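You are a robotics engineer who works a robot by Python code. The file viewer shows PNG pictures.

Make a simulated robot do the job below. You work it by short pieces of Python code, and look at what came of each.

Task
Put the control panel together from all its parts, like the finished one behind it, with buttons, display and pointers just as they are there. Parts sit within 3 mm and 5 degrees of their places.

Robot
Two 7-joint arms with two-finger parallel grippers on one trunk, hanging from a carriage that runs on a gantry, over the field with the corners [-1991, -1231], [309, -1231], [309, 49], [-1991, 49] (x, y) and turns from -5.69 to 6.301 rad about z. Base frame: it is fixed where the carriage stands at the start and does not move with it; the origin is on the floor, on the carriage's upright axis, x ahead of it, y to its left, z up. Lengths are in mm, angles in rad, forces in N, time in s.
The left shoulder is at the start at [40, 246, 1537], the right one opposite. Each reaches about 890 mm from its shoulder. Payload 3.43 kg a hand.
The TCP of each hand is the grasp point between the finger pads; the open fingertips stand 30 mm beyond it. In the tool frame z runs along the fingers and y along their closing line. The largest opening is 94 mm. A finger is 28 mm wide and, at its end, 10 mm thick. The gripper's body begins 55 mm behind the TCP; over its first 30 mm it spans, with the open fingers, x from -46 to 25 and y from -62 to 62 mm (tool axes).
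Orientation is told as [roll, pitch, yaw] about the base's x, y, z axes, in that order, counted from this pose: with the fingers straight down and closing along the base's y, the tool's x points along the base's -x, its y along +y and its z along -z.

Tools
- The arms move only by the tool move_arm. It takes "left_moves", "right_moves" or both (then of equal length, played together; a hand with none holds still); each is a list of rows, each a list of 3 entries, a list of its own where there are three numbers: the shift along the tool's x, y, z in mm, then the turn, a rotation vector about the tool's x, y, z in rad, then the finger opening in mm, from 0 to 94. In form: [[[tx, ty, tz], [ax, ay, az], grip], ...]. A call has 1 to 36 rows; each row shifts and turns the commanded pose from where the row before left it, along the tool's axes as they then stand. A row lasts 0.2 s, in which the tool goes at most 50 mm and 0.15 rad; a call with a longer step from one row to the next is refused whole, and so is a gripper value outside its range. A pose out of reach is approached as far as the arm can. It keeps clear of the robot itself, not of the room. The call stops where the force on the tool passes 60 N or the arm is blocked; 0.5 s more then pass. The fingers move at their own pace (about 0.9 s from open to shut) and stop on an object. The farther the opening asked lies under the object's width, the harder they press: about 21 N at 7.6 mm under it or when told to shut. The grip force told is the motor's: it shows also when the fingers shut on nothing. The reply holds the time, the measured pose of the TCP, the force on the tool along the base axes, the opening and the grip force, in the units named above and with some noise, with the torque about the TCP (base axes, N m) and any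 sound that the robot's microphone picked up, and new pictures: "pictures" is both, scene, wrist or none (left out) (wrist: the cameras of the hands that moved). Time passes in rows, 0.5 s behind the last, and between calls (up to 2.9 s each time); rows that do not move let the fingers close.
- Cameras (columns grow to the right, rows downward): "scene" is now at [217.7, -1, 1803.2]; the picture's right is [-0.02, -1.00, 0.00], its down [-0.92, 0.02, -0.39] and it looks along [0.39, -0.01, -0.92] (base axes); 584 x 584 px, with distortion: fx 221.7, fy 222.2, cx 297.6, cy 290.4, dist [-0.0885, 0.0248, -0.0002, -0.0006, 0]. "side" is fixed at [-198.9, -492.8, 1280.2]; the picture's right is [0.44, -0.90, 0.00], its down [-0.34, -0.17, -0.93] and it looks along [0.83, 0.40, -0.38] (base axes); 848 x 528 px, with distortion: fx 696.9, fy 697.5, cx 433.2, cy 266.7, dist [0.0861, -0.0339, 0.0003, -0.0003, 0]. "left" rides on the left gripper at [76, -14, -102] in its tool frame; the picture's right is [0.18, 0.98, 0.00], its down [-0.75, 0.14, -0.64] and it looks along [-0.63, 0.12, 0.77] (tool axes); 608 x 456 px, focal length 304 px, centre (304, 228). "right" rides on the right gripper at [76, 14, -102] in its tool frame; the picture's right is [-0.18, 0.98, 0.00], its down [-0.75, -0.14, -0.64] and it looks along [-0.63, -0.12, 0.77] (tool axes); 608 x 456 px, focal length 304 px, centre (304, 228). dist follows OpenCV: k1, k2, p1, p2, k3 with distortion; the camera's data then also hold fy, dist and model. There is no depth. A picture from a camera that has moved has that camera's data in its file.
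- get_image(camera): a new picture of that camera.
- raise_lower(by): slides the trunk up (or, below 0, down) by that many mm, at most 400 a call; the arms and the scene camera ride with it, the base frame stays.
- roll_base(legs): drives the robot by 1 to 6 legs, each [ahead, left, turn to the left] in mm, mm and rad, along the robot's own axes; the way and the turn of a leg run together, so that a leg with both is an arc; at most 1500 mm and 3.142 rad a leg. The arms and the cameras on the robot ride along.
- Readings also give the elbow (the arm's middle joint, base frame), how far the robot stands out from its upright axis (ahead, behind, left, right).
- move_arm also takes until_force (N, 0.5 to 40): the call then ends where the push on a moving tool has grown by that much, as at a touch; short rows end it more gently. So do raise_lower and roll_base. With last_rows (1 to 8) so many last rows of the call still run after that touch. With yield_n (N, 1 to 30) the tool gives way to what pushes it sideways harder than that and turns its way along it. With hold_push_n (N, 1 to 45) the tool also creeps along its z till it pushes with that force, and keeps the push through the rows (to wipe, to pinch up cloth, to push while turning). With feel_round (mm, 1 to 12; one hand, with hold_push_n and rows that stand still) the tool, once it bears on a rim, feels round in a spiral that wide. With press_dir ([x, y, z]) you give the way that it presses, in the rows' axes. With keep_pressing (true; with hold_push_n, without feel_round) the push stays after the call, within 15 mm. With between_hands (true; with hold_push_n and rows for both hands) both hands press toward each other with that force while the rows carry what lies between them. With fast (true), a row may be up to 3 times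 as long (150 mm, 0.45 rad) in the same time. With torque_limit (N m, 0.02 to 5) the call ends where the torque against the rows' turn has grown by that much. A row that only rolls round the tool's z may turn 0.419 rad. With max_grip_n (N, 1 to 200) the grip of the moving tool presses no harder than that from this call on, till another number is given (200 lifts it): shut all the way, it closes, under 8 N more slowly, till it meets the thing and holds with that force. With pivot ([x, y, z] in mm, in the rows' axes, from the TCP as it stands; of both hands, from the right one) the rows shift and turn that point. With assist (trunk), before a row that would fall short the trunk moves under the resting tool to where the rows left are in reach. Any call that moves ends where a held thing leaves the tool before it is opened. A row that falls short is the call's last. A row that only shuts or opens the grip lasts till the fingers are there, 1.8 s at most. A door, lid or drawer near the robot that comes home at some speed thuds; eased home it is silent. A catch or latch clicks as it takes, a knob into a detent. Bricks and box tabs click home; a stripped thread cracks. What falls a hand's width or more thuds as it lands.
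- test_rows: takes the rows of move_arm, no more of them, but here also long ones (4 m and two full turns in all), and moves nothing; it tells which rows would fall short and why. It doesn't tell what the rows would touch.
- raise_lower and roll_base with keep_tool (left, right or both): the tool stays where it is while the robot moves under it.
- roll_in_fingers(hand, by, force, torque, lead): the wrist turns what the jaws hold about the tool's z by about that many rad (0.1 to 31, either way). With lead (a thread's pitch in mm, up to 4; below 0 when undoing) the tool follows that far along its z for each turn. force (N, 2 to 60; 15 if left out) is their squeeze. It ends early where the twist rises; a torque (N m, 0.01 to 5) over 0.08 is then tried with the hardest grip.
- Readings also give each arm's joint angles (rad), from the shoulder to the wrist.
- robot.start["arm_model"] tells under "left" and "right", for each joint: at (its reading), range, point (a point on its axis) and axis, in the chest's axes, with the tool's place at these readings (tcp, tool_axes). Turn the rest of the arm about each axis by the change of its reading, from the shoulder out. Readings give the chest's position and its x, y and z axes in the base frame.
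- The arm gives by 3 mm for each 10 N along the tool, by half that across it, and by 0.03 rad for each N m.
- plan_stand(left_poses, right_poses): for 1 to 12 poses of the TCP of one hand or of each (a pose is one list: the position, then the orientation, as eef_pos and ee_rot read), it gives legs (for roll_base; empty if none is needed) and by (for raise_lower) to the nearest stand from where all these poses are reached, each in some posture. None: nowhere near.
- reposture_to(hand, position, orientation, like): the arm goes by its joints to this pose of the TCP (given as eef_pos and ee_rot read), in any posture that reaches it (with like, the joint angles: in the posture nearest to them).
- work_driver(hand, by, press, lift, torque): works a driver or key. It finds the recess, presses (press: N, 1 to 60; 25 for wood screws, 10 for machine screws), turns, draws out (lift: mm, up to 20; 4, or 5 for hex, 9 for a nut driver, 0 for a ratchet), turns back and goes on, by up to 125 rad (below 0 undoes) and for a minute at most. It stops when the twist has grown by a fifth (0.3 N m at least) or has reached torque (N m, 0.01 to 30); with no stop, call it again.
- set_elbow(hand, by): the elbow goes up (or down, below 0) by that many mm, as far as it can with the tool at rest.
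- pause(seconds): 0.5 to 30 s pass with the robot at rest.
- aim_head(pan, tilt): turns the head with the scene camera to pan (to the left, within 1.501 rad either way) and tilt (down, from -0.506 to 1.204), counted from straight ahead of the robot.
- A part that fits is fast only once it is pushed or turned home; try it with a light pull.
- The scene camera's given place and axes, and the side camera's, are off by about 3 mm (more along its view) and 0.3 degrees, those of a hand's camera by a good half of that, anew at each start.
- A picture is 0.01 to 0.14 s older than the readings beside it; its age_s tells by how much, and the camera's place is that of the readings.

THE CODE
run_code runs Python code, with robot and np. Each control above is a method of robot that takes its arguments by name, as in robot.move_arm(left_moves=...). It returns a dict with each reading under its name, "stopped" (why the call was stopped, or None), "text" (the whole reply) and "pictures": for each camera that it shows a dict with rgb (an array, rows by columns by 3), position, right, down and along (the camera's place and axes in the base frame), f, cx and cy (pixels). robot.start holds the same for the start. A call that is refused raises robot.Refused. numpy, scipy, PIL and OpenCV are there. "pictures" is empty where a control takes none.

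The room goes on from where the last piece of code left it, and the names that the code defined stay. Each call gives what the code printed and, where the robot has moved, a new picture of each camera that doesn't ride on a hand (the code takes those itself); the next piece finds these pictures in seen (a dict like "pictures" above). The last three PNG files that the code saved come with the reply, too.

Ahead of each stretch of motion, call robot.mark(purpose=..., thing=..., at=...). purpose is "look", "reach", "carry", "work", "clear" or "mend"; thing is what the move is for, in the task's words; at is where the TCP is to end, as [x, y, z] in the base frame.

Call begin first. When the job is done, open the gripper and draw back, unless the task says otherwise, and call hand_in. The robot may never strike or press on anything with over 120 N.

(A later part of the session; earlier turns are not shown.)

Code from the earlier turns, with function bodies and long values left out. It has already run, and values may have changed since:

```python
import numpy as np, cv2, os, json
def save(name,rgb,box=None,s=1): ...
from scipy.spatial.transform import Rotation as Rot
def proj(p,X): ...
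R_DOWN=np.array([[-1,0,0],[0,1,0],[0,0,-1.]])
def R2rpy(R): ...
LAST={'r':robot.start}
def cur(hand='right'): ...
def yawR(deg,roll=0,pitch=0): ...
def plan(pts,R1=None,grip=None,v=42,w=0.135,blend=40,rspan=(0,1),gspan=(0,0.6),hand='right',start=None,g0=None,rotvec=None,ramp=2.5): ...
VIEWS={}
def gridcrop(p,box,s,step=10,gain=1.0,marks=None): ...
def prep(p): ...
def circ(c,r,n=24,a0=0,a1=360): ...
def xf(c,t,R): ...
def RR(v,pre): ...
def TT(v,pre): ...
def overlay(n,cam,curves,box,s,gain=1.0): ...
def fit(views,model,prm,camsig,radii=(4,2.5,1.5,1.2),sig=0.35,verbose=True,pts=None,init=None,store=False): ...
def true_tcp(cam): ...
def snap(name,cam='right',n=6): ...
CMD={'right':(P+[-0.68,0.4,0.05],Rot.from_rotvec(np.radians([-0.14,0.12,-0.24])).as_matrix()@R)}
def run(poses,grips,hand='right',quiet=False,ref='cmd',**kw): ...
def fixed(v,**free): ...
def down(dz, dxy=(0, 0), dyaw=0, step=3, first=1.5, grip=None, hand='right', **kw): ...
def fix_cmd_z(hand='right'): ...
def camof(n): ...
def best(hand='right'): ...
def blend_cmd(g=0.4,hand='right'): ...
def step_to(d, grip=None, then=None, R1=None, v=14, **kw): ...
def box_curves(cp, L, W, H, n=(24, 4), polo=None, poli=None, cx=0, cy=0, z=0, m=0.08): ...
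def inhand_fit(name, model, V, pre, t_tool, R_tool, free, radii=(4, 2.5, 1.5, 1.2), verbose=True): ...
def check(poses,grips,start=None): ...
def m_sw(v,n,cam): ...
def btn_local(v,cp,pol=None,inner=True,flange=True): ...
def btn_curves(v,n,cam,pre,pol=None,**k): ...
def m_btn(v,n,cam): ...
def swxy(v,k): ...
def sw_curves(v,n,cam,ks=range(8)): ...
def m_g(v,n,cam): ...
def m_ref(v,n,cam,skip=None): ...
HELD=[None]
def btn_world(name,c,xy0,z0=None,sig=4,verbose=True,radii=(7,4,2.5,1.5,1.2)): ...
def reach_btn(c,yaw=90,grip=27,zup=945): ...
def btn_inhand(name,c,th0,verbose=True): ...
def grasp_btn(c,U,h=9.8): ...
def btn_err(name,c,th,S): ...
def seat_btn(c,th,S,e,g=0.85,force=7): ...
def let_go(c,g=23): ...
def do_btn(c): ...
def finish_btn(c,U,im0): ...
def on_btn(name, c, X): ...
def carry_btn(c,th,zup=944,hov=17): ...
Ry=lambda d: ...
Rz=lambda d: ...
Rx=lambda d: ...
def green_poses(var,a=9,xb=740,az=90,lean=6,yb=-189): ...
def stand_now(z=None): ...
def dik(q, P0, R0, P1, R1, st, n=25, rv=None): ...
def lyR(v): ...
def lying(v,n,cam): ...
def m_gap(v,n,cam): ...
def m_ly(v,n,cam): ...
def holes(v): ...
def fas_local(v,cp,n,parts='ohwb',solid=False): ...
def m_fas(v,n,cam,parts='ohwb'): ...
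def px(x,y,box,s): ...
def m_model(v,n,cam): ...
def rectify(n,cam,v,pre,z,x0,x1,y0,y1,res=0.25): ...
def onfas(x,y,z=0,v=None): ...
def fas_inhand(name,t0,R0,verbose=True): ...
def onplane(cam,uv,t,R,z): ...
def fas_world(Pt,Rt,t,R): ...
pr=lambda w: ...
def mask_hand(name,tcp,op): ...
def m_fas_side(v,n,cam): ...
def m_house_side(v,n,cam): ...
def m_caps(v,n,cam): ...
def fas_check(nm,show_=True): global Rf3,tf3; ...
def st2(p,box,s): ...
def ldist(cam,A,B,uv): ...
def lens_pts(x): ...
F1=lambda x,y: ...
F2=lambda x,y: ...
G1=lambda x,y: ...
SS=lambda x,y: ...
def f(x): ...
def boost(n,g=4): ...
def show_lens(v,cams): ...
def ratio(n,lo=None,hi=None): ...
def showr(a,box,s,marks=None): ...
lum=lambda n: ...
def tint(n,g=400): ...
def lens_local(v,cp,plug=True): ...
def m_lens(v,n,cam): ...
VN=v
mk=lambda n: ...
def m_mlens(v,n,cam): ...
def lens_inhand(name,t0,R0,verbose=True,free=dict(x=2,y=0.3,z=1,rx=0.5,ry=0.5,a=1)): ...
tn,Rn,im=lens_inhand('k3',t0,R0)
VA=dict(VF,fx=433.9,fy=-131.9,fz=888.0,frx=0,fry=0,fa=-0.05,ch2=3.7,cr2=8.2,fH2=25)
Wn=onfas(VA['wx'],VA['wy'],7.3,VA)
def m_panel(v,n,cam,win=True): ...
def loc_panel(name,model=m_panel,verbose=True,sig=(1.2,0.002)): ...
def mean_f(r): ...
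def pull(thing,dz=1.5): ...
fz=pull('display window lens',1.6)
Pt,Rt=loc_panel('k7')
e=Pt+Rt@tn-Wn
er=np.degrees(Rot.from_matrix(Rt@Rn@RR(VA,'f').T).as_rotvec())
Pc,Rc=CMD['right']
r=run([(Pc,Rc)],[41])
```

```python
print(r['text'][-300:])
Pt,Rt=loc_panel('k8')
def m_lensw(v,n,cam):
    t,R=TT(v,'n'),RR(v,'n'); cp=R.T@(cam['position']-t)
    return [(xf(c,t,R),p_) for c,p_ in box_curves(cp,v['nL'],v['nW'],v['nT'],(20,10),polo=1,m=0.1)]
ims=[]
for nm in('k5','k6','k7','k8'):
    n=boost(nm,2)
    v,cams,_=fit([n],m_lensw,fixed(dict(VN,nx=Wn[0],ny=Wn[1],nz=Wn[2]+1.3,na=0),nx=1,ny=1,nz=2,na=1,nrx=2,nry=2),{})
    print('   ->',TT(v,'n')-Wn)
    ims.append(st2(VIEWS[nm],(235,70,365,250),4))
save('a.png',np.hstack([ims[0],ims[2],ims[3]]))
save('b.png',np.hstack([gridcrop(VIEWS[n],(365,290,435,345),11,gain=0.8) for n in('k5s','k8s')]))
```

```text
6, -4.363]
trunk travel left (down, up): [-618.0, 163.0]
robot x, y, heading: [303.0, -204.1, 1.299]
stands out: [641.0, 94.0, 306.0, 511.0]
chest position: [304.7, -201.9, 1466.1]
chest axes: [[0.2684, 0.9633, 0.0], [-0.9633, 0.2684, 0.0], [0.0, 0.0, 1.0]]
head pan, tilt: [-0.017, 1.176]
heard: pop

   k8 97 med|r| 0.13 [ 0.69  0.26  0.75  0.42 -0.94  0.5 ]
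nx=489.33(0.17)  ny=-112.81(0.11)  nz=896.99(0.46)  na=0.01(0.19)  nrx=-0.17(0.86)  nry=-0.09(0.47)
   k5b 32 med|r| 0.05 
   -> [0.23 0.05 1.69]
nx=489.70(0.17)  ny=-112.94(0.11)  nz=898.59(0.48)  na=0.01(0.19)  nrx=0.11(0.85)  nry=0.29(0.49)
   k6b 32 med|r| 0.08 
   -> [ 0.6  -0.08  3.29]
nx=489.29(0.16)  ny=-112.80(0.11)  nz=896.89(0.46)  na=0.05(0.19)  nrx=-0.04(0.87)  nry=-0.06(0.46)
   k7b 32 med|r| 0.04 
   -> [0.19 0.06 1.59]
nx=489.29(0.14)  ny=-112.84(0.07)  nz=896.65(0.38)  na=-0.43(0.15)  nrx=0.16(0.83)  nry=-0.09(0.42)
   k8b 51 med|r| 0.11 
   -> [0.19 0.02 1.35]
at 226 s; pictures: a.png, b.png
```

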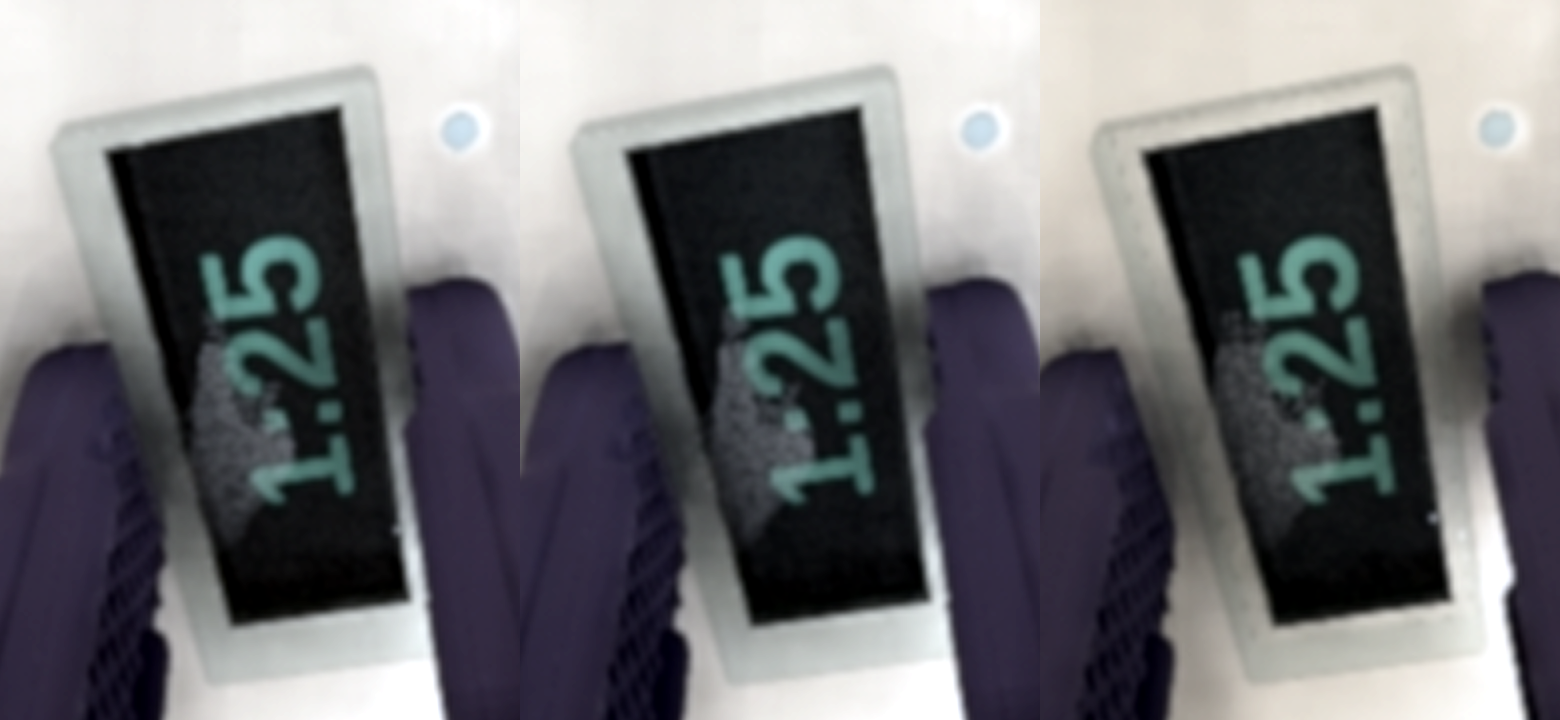

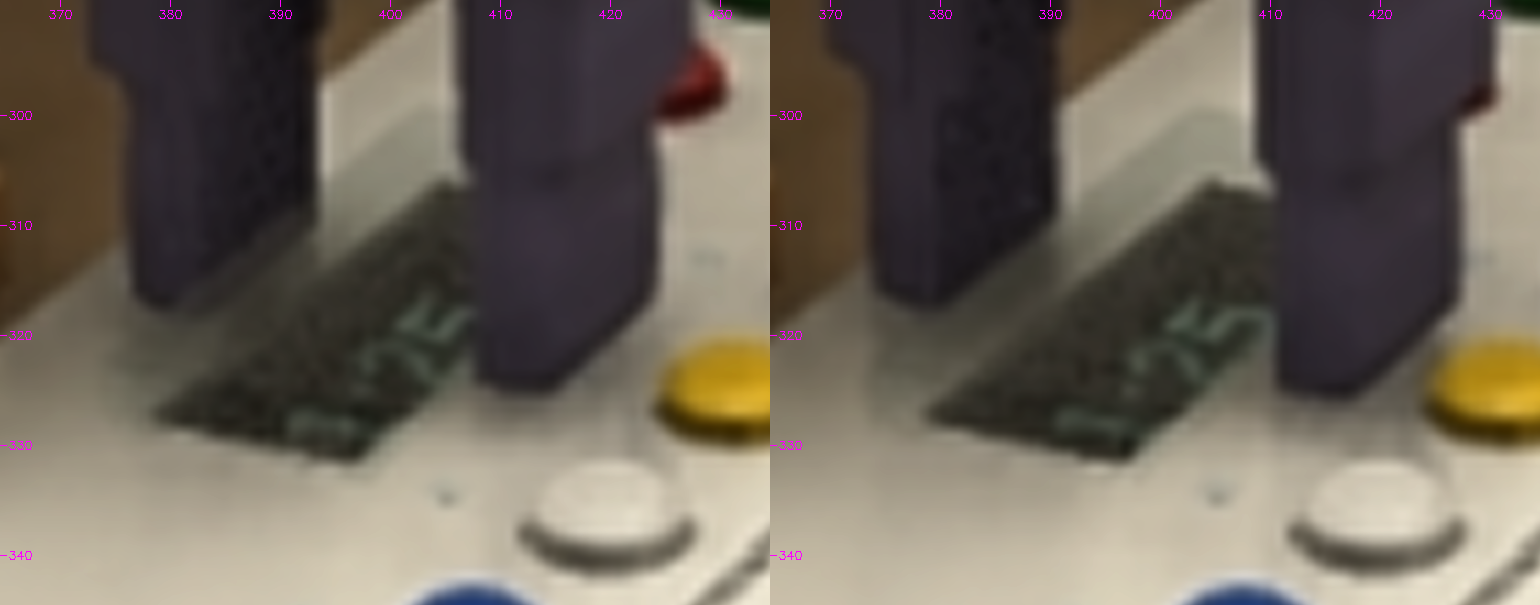

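```python
Pc,Rc=CMD['right']; Pt,Rt=true_tcp(camof('k8')); d=Wn-Pt; d[2]=0; print(d,Pt)
robot.mark(purpose='mend',thing='display window lens',at=[round(Wn[0],1),round(Wn[1],1),926.5])
r=run([(Pc+[0,0,5],Rc),(Pc+[0,0,9.5],Rc),(Pc+d+[0,0,10.5],Rc),(Pc+d+[0,0,10.5],Rc)],[41,41,6,6])
r=down(10,step=2,first=1.5,until_force=10)
if r['stopped']: fix_cmd_z()
snap('k9',n=8); Pt,Rt=loc_panel('k9'); print(Pt)
save('a.png',st2(VIEWS['k9'],(235,70,365,250),5))
```

```text
[ 0.32 -0.13  0.  ] [ 488.77 -112.73  921.18]
t 226.8 P [ 488.3 -114.   930.8] rpy [  0.06   0.   179.74] F [0.1, 0.3, 0.1] M [0.01, 0.0, 0.03] open 6.1 grip 0.1 stop None
   rows 4 to target [-0.34 -1.09 -0.2 ] [-0.06  0.   -0.19] to cmd [-0.34 -1.09 -0.2 ] [-0.06  0.   -0.19] q [0.74, 0.681, -1.878, 2.166, -1.173, -0.995, 1.115] chest z 1466.1
t 228.5 P [ 488.3 -114.1  927.2] rpy [  0.     0.   179.74] F [-0.4, 0.4, 1.0] M [0.01, 0.04, 0.02] open 6.0 grip 0.2 stop stopped in row 6 (right hand): the force on the tool changed by as much as was asked; the commanded pose now lies on the row's line, as far along as the tool got
   >> heard: snap
   >> stopped in row 6 (right hand): the force on the tool changed by as much as was asked; the commanded pose now lies on the row's line, as far along as the tool got
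   rows 6 to target [-0.34 -1.19  6.2 ] [-0.    0.   -0.19] to cmd [-0.34 -1.19  6.2 ] [-0.    0.   -0.19] q [0.735, 0.681, -1.88, 2.155, -1.152, -0.995, 1.091] chest z 1466.0

   k9 104 med|r| 0.12 [-0.12  0.41  0.6   0.71 -0.98  0.8 ]
[ 488.27 -113.68  927.73]
at 228 s; pictures: scene, side, a.png
```

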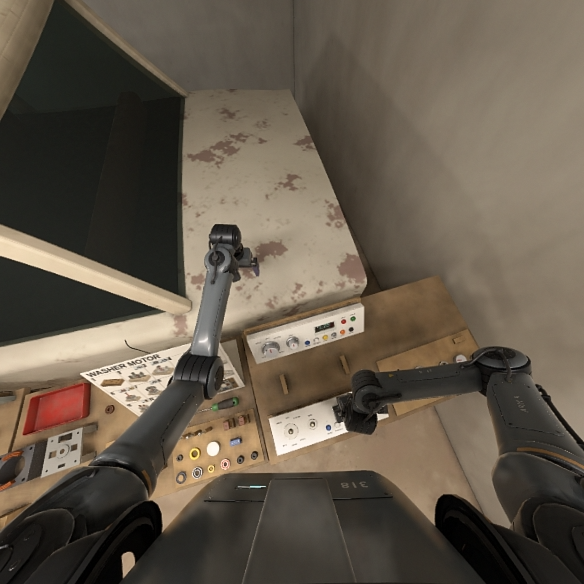

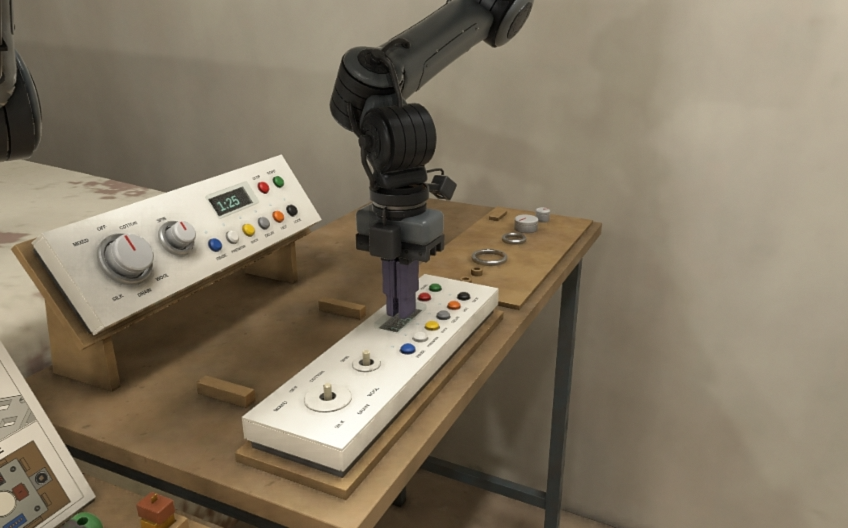

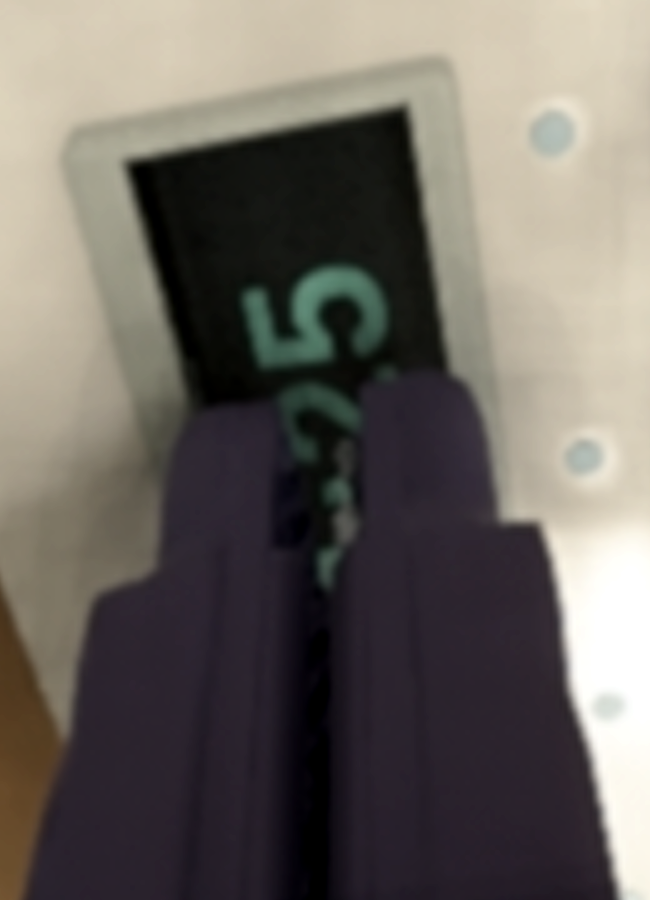

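```python
def torsil(c,R,r,cp,a0,a1,n,side):
    # silhouette of a flat-lying torus; side +1 outer, -1 inner; angles counted from the direction toward the camera
    c=np.array(c,float); ac=np.arctan2(cp[1]-c[1],cp[0]-c[0]); a=ac+np.radians(np.linspace(a0,a1,n))
    e=np.c_[np.cos(a),np.sin(a),0*a]; t=np.c_[-np.sin(a),np.cos(a),0*a]; X=c+R*e; d=cp-X
    nn=np.cross(t,d); nn/=np.linalg.norm(nn,axis=1,keepdims=True); nn*=(np.sign((nn*e).sum(1))*side)[:,None]
    return X+r*nn,nn,t
VR=dict(ax=813.,ay=-107.,az=852.,aR=28.,ar=3.6,bx=917.,by=-112.,bz=852.,bR=19.,br=3.6)
RV={'a':['e1','e2','white1','white2','red1','grey1','i1','i2'],'b':['f1','black1','yellow1','yellow2','green1','green2']}
def ring_curves(v,pre,cp,pol=(0.3,-0.1,-1)):
    c=TT(v,pre); return [(torsil(c,v[pre+'R'],v[pre+'r'],cp,100,260,24,1),pol),(torsil(c,v[pre+'R'],v[pre+'r'],cp,-75,75,20,-1),pol)]
def m_rings(v,n,cam): return sum([ring_curves(v,k,cam['position']) for k in 'ab' if n in RV[k]],[])
vs=RV['a']+RV['b']
v,cams,ds=fit(vs,m_rings,fixed(VR,**{k:(3 if k[1] in'xyz' else 2) for k in VR}),{n:(0.8,0.002) for n in vs},radii=(5,3,2,1.5,1.2)); VR=v
ims=[]
for k in'ab':
    row=[]
    for n in RV[k][::2][:3]+[ 'j0s']:
        cam=cams.get(n) or camof(n); q=proj(cam,TT(v,k)); h=55 if n!='j0s' else 22
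        cs=[(torsil(TT(v,k),v[k+'R'],v[k+'r'],cam['position'],0,360,48,s_),0) for s_ in(1,-1)]
        row.append(overlay(n,cam,cs,(int(q[0])-h,int(q[1])-h,int(q[0])+h,int(q[1])+h),220//h,1.2))
    ims.append(np.hstack(row))
save('a.png',np.vstack(ims))
```

```text
ax=820.18(0.37)  ay=-102.39(0.35)  az=852.99(0.45)  aR=27.01(0.07)  ar=2.25(0.10)  bx=924.17(0.43)  by=-109.68(0.46)  bz=854.33(0.55)  bR=18.94(0.06)  br=1.54(0.14)
   e1 38 med|r| 0.10 [-0.4  -0.29 -0.1   0.04  0.38 -0.47]
   e2 31 med|r| 0.08 [ 0.21 -0.46 -0.29  0.21  0.23 -0.33]
   white1 43 med|r| 0.10 [-0.55 -0.69 -0.36 -0.93  0.4  -0.14]
   white2 44 med|r| 0.15 [-1.14 -1.43 -0.45 -1.18  0.45 -0.32]
   red1 28 med|r| 0.44 [ 1.62  1.61  0.25  1.47 -1.52 -2.28]
   grey1 40 med|r| 0.60 [ 0.07  1.19  0.18  0.57  0.01 -1.08]
   i1 20 med|r| 0.05 [-0.02 -0.07  0.19 -0.34  0.33  0.04]
   i2 9 med|r| 0.12 [-0.29 -0.19  0.51 -0.63  0.6  -0.18]
   f1 44 med|r| 0.21 [ 0.62 -0.85  0.31 -1.04 -0.49  0.82]
   black1 40 med|r| 0.31 [-0.32  0.35  0.13  0.13  0.37  0.12]
   yellow1 44 med|r| 0.33 [ 0.18  0.56  0.39  0.57  0.19 -0.56]
   yellow2 39 med|r| 0.28 [-0.1   1.01  0.3   0.63 -0.01 -0.65]
   green1 38 med|r| 0.18 [-0.63 -0.36 -0.59 -0.73  0.95  0.12]
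   green2 33 med|r| 0.22 [-0.26 -0.88 -0.7  -0.75  0.45 -0.89]
at 228 s; pictures: a.png
```

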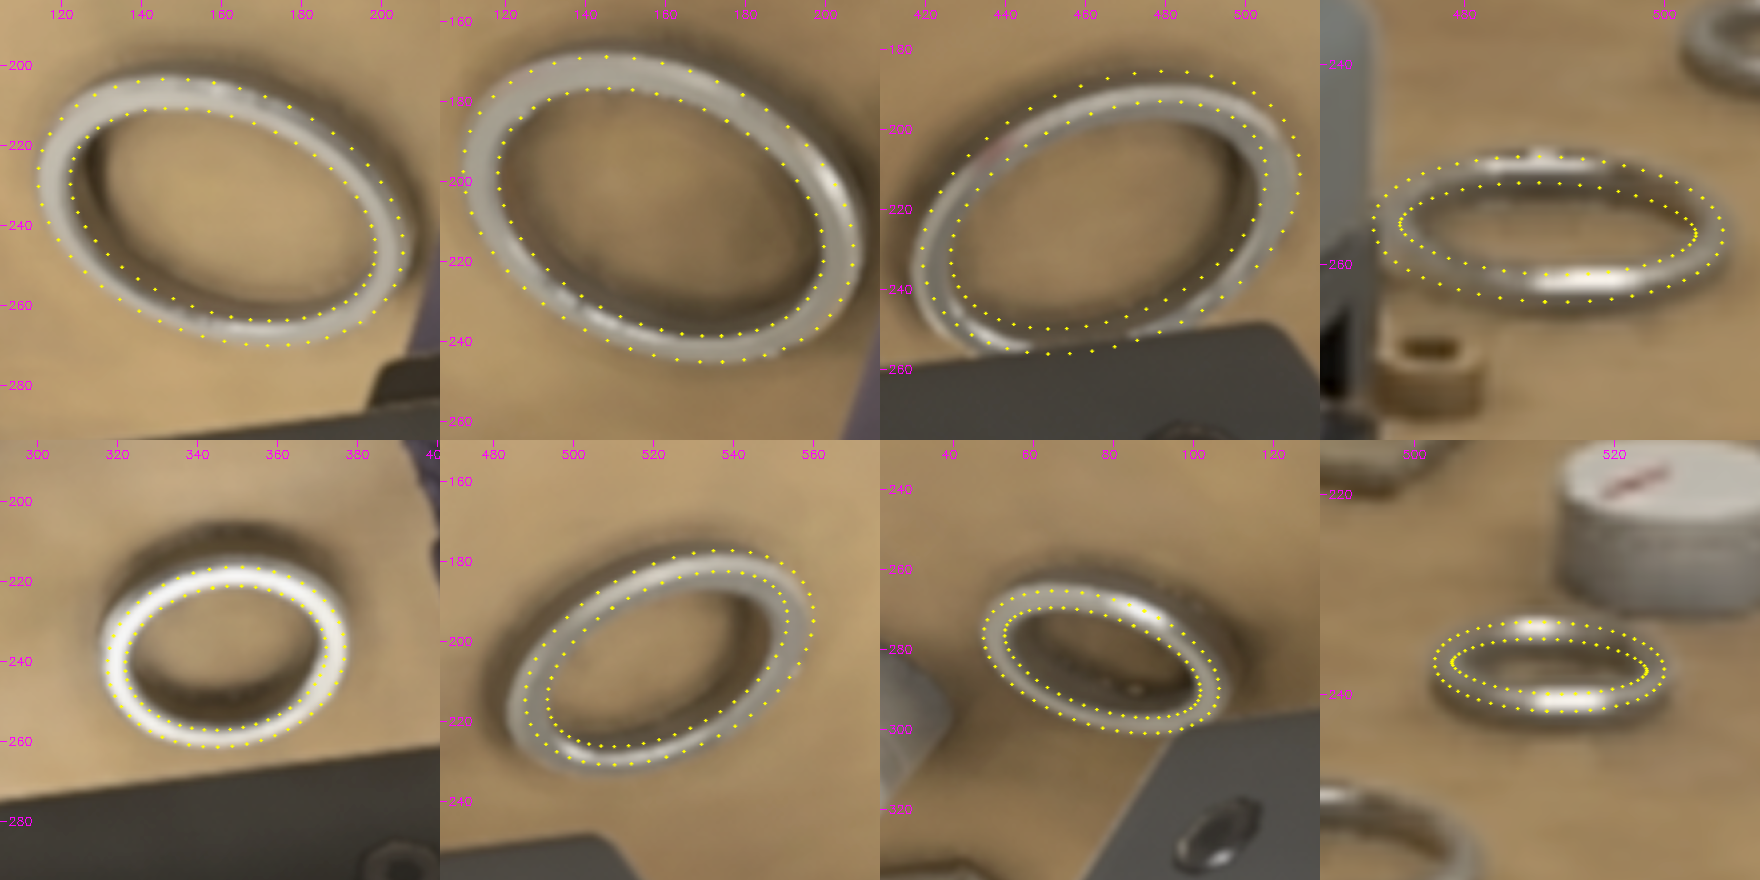

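```python
E1=onfas(VA['e1'],VA['ey'],0,VA); E2=onfas(VA['e2'],VA['ey'],0,VA); print(E1,E2)
blend_cmd(0.5); Pc,Rc=CMD['right']
for yw in(180,150,120,90):
    R=yawR(yw); A=TT(VR,'a')
    W=[(Pc+[0,0,25],Rc),(np.r_[A[:2],950],R),(np.r_[A[:2],880],R),(np.r_[A[:2],950],R),(np.r_[600,-120,960.],R),(np.r_[450,-128,960.],R),(np.r_[E1[:2],960],R),(np.r_[E1[:2],918],R)]
    print(yw,end=' '); check(W,[22]*len(W))
for n in('c4','d4','b4'): print(n,VIEWS[n]['tcp'][0],np.degrees(R2rpy(VIEWS[n]['tcp'][1])),VIEWS[n]['q'])
```

```text
[ 298.55 -131.59  888.  ] [ 373.64 -131.65  888.  ]
180 8 every row is in reach
150 8 every row is in reach
120 8 right hand would fall short: row 7 (row 7: joint 5, 7 at its end (1 is at the shoulder); short by 28.0 mm and 0.0 rad; another posture of the arm reaches the last pose; with assist the robot looks for a place from which the rows are in reach)
90 8 right hand would fall short: row 6, 7, 8 (row 6: joint 5, 7 at its end (1 is at the shoulder); short by 16.0 mm and 0.0 rad; another posture of the arm reaches the last pose; with assist the robot looks for a place from which the rows are in reach)
c4 [ 296.9 -131.1  932.6] [-0.11  0.06 89.67] [-0.065, 0.316, -1.489, 1.747, 0.272, -1.424, 0.958]
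d4 [ 374.5 -133.7  919.5] [-0.34 -0.11 90.07] [-0.195, 0.478, -1.292, 1.838, 0.264, -1.323, 0.796]
b4 [ 416.4 -114.3  900.1] [-0.11 -0.29 90.36] [-0.311, 0.48, -1.042, 1.813, 0.143, -1.243, 0.693]
at 228 s; pictures: scene, side
```

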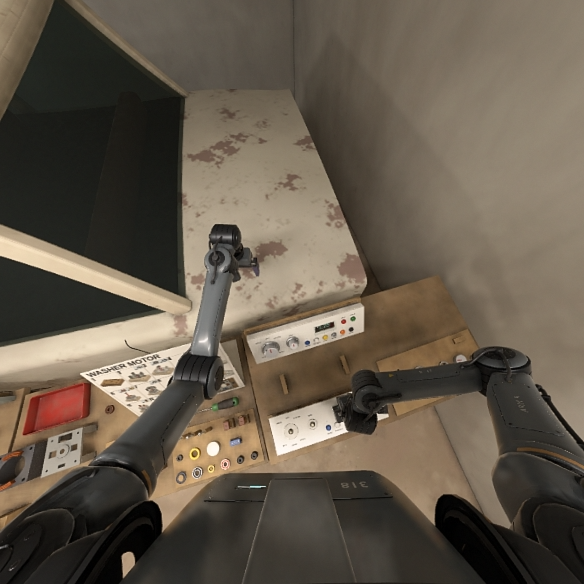

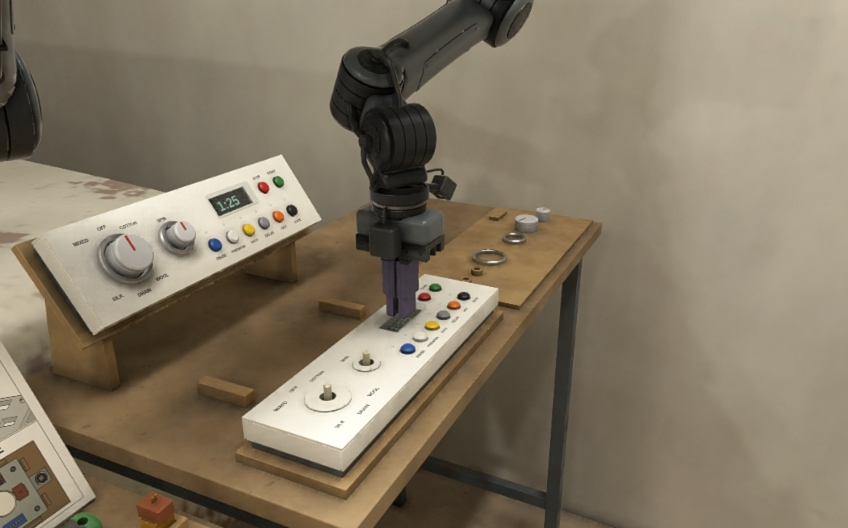

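```python
A=TT(VR,'a'); Pc,Rc=CMD['right']
poses,grips=plan([(Pc[0],Pc[1],952),(A[0],A[1],945),(A[0],A[1],903)],yawR(180),70,start=CMD['right'],v=46,blend=18,gspan=(0.1,1),rspan=(0.1,0.9),ramp=3.5)
if check(poses,grips):
    robot.mark(purpose='reach',thing='large ring',at=[round(A[0],1),round(A[1],1),879.5])
    r=run(poses,grips); snap('r1',n=10); snap('r1s','side',n=16); snap('r1c','scene',n=8)
    save('a.png',VIEWS['r1']['rgb'],s=2); save('b.png',gridcrop(VIEWS['r1s'],(360,275,470,360),11,gain=0.7))
```

```text
12 every row is in reach
t 231.3 P [ 819.2 -101.2  903.8] rpy [  0.11   0.17 179.97] F [-0.1, -0.8, 0.0] M [0.0, 0.02, 0.0] open 69.3 grip 0.1 stop None
   rows 12 to target [-0.98  1.19  0.8 ] [-0.11 -0.17 -0.03] to cmd [-0.98  1.19  0.8 ] [-0.11 -0.17 -0.03] q [0.887, 1.396, -1.902, 1.813, -0.593, -0.316, 0.0] chest z 1463.0
at 231 s; pictures: scene, side, a.png, b.png
```

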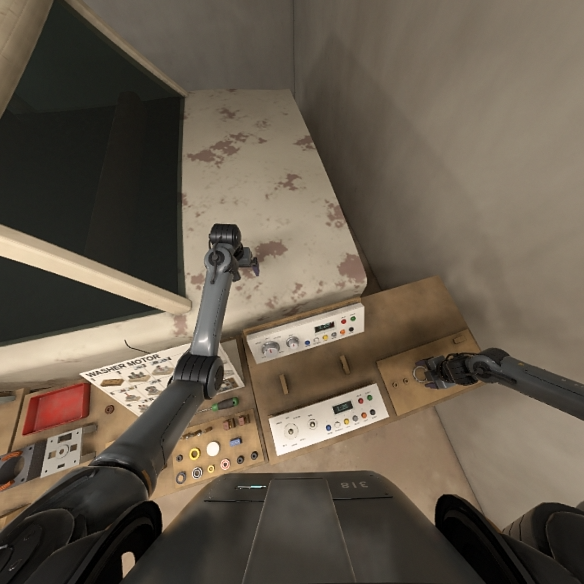

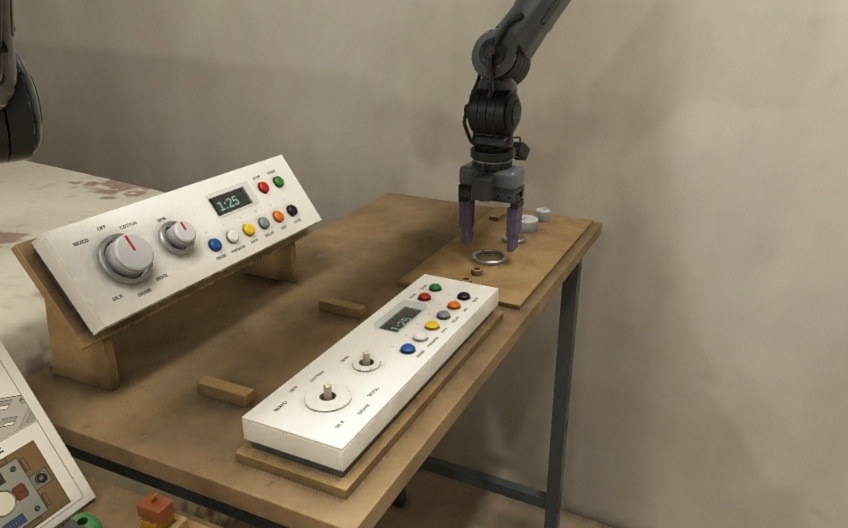

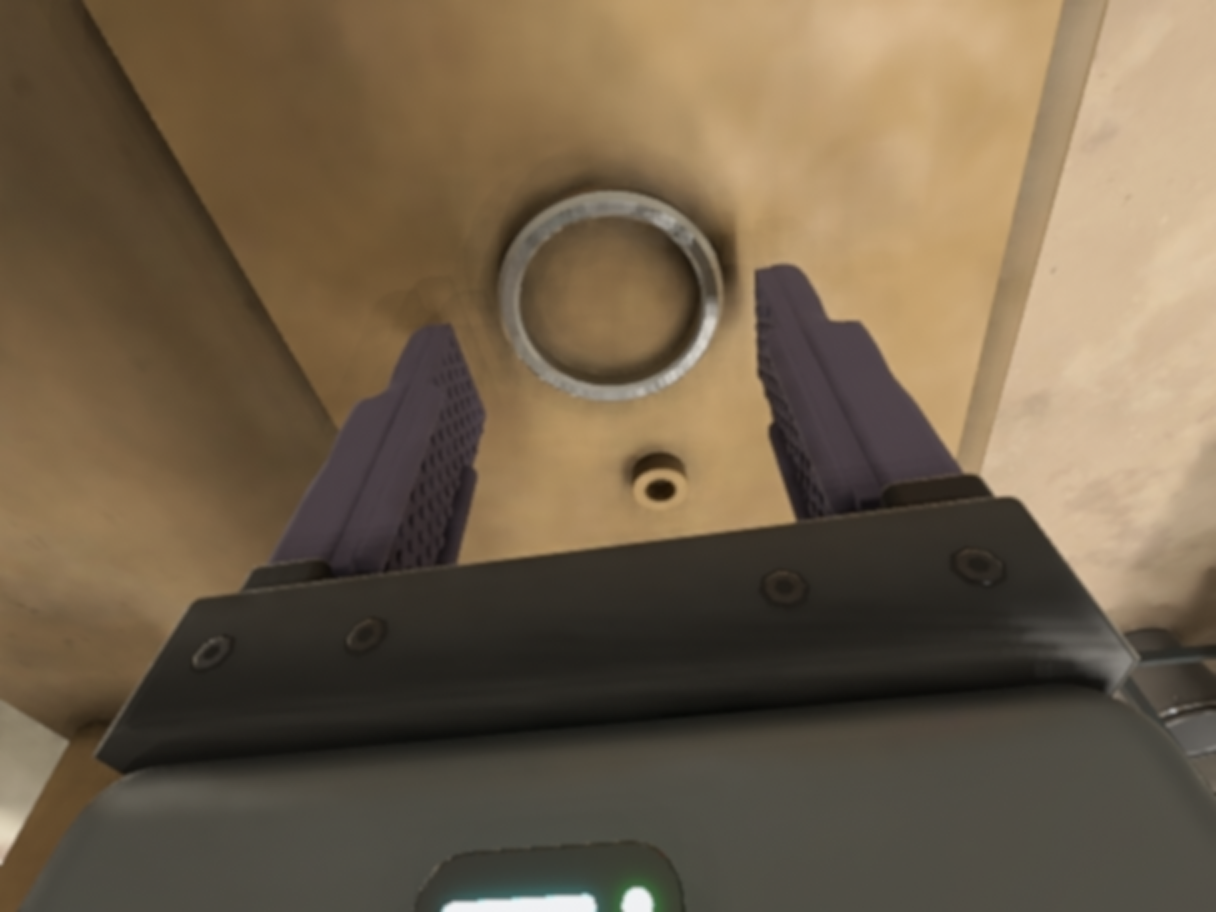

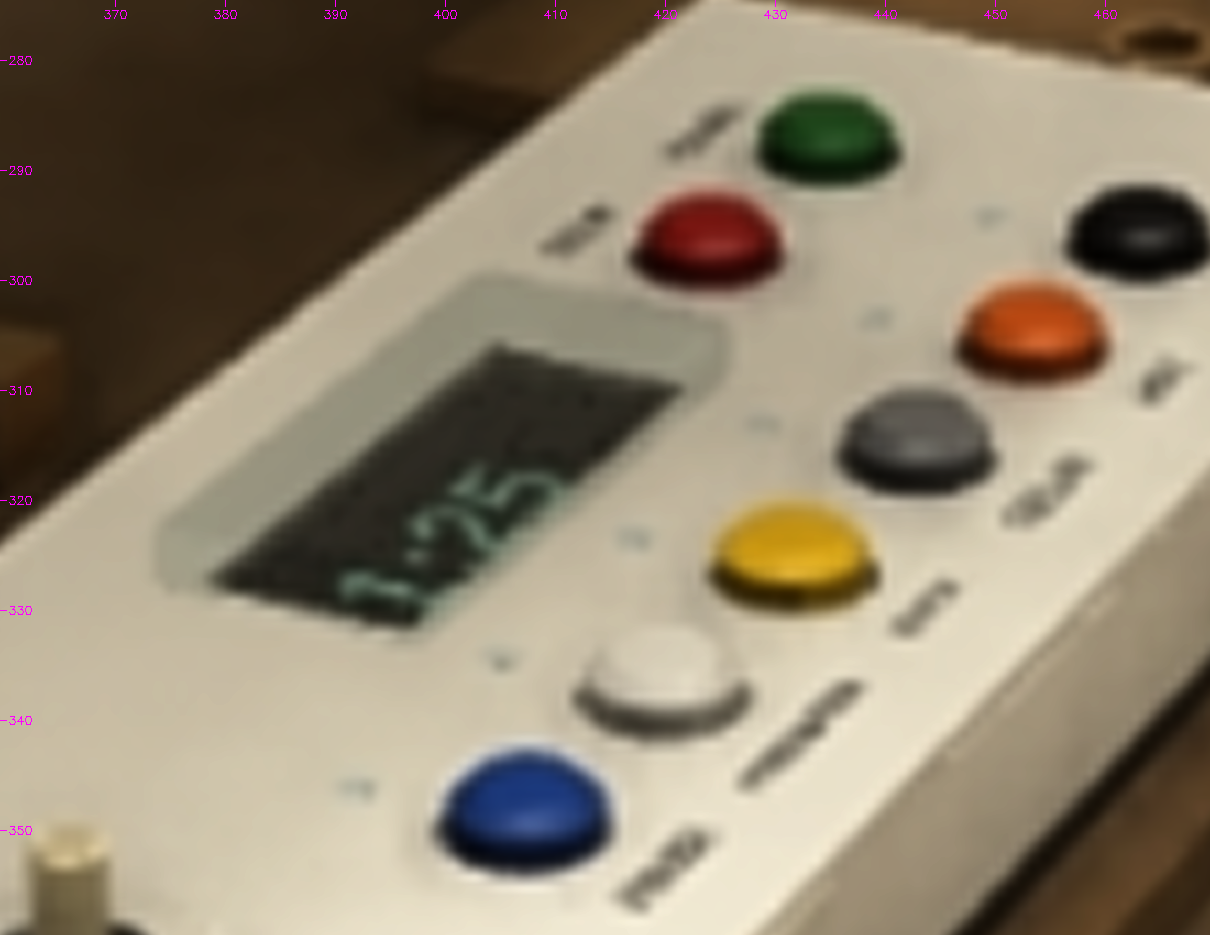

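```python
VR2=dict(ax=820.2,ay=-102.4,az=847.55,aro=29.7,ari=24.6,zo=6.3,zi=7.3,bx=924.2,by=-109.7,bz=847.55,bro=20.9,bri=15.8)
def ring2(v,pre,cp,pol=(-0.2,-0.3,-1),t=None,R=None):
    t=TT(v,pre); R=RR(v,pre); c=R.T@(cp-t); a=np.degrees(np.arctan2(c[1],c[0])); neg=tuple(-np.array(pol))
    o=[(circ((0,0,v['zo']),v[pre+'ro'],30,a+80,a+280),pol),(circ((0,0,v['zi']),v[pre+'ri'],24,a-85,a+85),neg)]
    return [(xf(k,t,R),p_) for k,p_ in o]
RV['a']=['r1','e1','e2','white1','red1','grey1']
def m_rings(v,n,cam): return sum([ring2(v,k,cam['position']) for k in 'ab' if n in RV[k]],[])
vs=RV['a']+RV['b']
v,cams,ds=fit(vs,m_rings,fixed(VR2,ax=2,ay=2,bx=2,by=2,aro=1,ari=1,bro=1,bri=1,zo=1.5,zi=1.5),{n:(0.8,0.002) for n in vs},radii=(3,2,1.5,1.2)); VR2=v
save('a.png',np.hstack([gridcrop(VIEWS['r1'],(240,80,375,210),6,gain=1.2),overlay('r1',cams['r1'],m_rings(v,'r1',cams['r1']),(240,80,375,210),6,1.2)]))
Pt,Rt=true_tcp(cams['r1']); print(TT(v,'a')-Pt,best()[0],Pt)
```

```text
ax=819.90(0.38)  ay=-101.76(0.38)  aro=29.49(0.12)  ari=24.49(0.09)  zo=6.89(0.37)  zi=6.79(0.35)  bx=924.59(0.43)  by=-109.29(0.43)  bro=20.61(0.11)  bri=17.22(0.11)
   r1 54 med|r| 0.22 [-0.14 -0.04  0.59 -0.03  0.24  0.03]
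   e1 43 med|r| 0.24 [-0.09 -0.09 -0.01  0.01  0.17 -0.12]
   e2 38 med|r| 0.26 [ 0.43 -0.3  -0.15 -0.01  0.25 -0.07]
   white1 49 med|r| 0.20 [-0.37  0.11 -0.01 -0.32  0.31  0.3 ]
   red1 33 med|r| 0.18 [ 0.74  0.44 -0.04  0.45 -0.84 -0.89]
   grey1 52 med|r| 0.25 [-0.52 -0.23  0.31  0.7   1.02  0.67]
   f1 54 med|r| 0.08 [ 0.87 -0.77 -0.08 -0.51 -0.85  1.  ]
   black1 48 med|r| 0.55 [-0.21  0.56  0.28  0.51  0.37 -0.08]
   yellow1 42 med|r| 0.35 [ 0.19  0.67  0.42  0.71  0.03 -0.64]
   yellow2 34 med|r| 0.25 [ 0.04  0.94  0.29  0.72 -0.18 -0.72]
   green1 45 med|r| 0.17 [-0.7  -0.45 -0.69 -1.08  1.21  0.07]
   green2 37 med|r| 0.20 [-0.26 -1.02 -0.92 -1.16  0.86 -1.08]
[  0.87  -0.52 -56.86] [ 819.21 -100.89  902.99] [ 819.03 -101.24  904.41]
at 231 s; pictures: a.png
```

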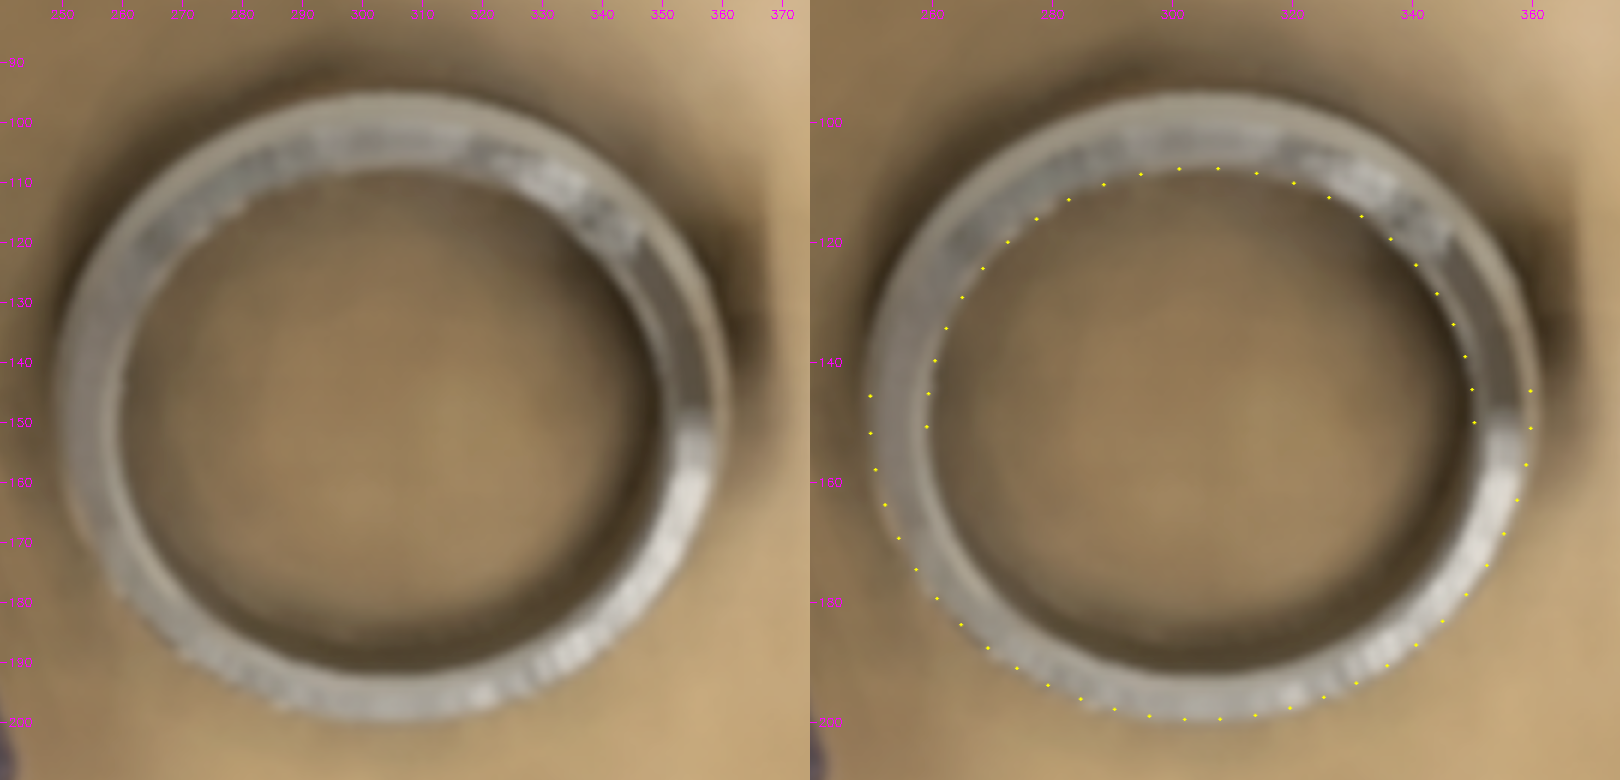

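```python
d=np.r_[(TT(VR2,'a')-Pt)[:2],879.4-0.5*(Pt[2]+best()[0][2])]; Pc,Rc=CMD['right']; R1=yawR(180)@Rt.T@Rc; print(d)
r=step_to(d,R1=R1,v=9,then=0); HELD[0]='ring a'
snap('r2',n=10)
def ring_inhand(name,pre,t0,verbose=True,free=dict(x=2,y=0.3,z=0.8)):
    V=dict(VR2); V.update(uro=V[pre+'ro'],uri=V[pre+'ri'])
    mod=lambda v,n,cam: ring2(v,'u',cam['position'])
    t,R_,v,cam=inhand_fit(name,mod,V,'u',t0,R_DOWN.T,free,verbose=verbose)
    return t,overlay(name+'_t',cam,mod(v,name,cam),(230,90,385,235),5,1.2)
th,im=ring_inhand('r2','a',[0,0,best()[0][2]-847.55]); print(th,best()[0])
save('a.png',np.hstack([gridcrop(VIEWS['r2'],(230,90,385,235),5,gain=1.2),im]))
```

```text
[  0.87  -0.52 -24.3 ]
t 233.4 P [ 820.8 -102.7  878.3] rpy [  0.11  -0.23 180.02] F [0.0, -0.1, -0.6] M [-0.01, -0.01, 0.03] open 58.6 grip 21.6 stop None
   rows 5 to target [-0.25  0.21 -0.4 ] [-0.23  0.07 -0.01] to cmd [-0.25  0.21 -0.4 ] [-0.23  0.07 -0.01] q [0.843, 1.342, -1.913, 1.735, -0.534, -0.288, -0.016] chest z 1463.0
ux=1.28(0.14)  uy=-0.22(0.07)  uz=-32.08(0.26)
   r2_t 43 med|r| 0.11 
[-1.28 -0.22 32.08] [ 820.82 -102.8   878.19]
at 233 s; pictures: scene, side, a.png
```

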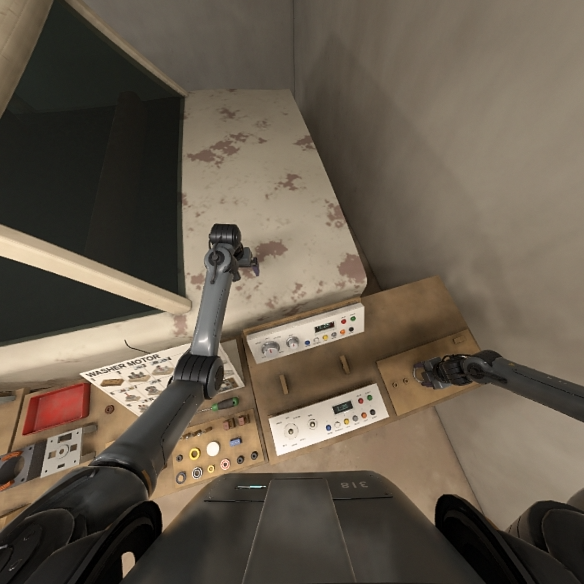

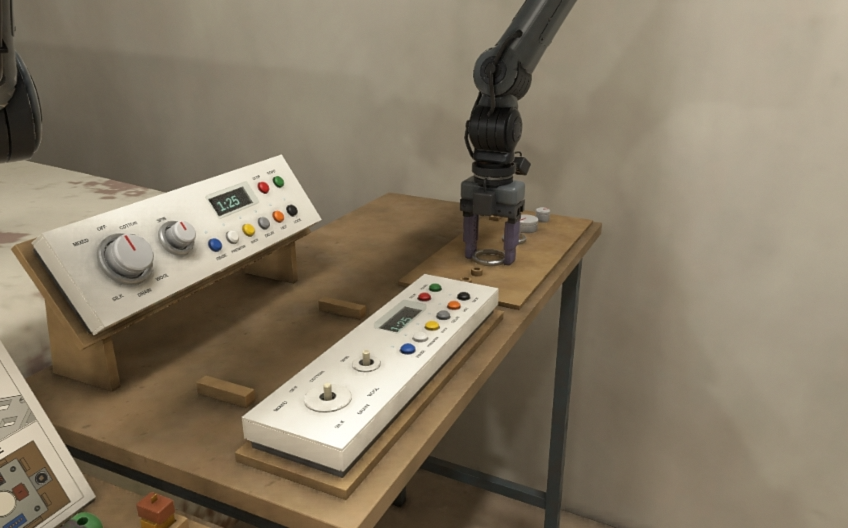

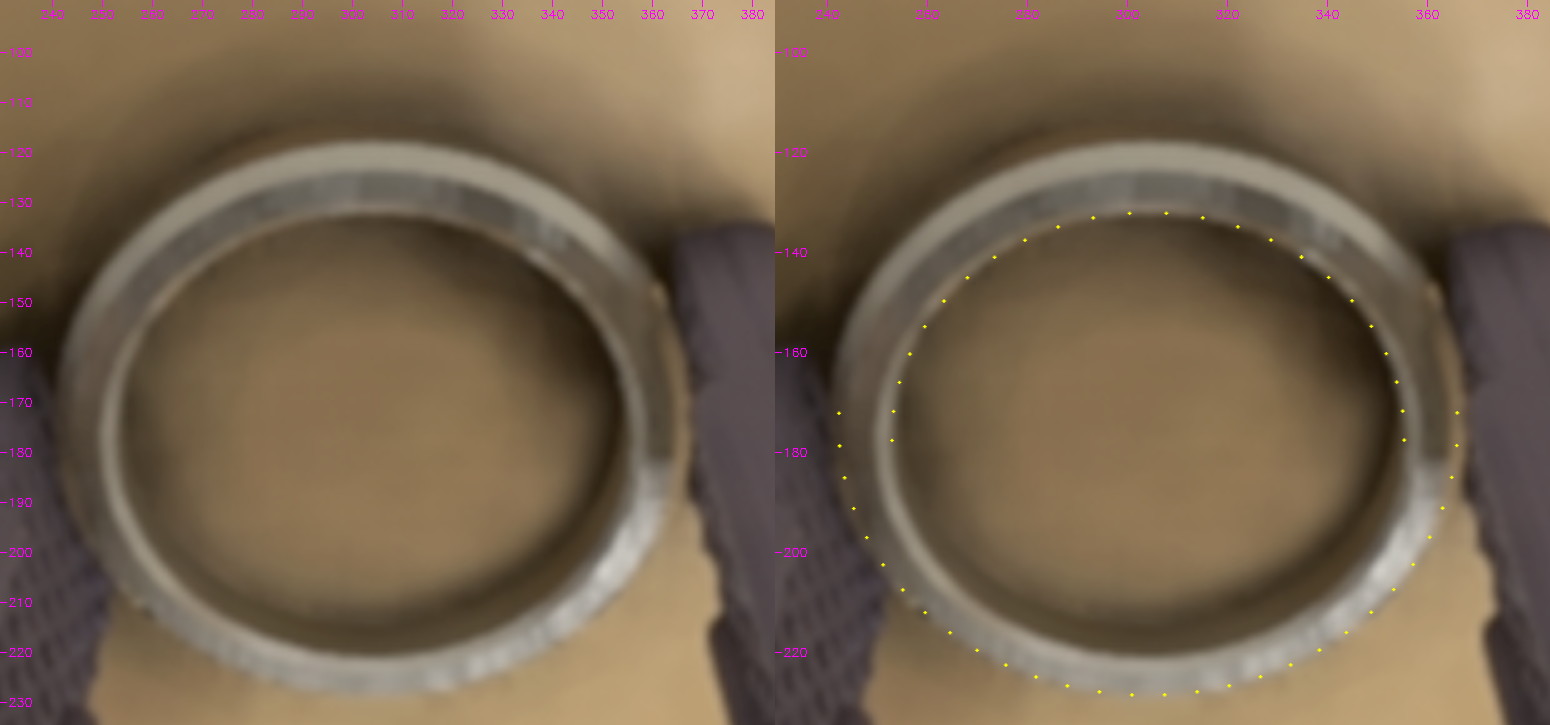

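```python
Rtool=yawR(180); T=E1+[0,0,9.5]-Rtool@th+[0.5,0,0.3]; blend_cmd(0.4); Pc,Rc=CMD['right']
poses,grips=plan([(Pc[0],Pc[1],950),(620,-120,958),(T[0],T[1],958),T],Rtool,0,start=CMD['right'],v=46,blend=16,rspan=(0.1,0.9),ramp=4)
print([tuple((P+R@th).round(0)) for P,R in poses[-6:]])
if check(poses,grips):
    robot.mark(purpose='carry',thing='large ring',at=(T-[0,0,9.5]).round(1).tolist())
    r=run(poses,grips); snap('r3',n=10); snap('r3s','side',n=12)
    save('a.png',VIEWS['r3']['rgb'],s=2); save('b.png',gridcrop(VIEWS['r3s'],(275,330,385,425),10,gain=0.7))
```

```text
[(np.float64(422.0), np.float64(-127.0), np.float64(926.0)), (np.float64(377.0), np.float64(-129.0), np.float64(926.0)), (np.float64(335.0), np.float64(-130.0), np.float64(926.0)), (np.float64(305.0), np.float64(-131.0), np.float64(923.0)), (np.float64(299.0), np.float64(-132.0), np.float64(906.0)), (np.float64(299.0), np.float64(-132.0), np.float64(898.0))]
17 every row is in reach
t 237.3 P [ 300.2 -132.3  930.9] rpy [  -0.29    0.   -179.97] F [0.2, -0.4, -0.4] M [-0.02, 0.01, 0.0] open 58.6 grip 21.0 stop None
   rows 17 to target [-0.13 -0.49  1.02] [0.29 0.   0.03] to cmd [-0.13 -0.49  1.02] [0.29 0.   0.03] q [0.937, -0.213, -2.231, 1.88, -1.299, -0.74, 1.929] chest z 1464.1
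at 237 s; pictures: scene, side, a.png, b.png
```

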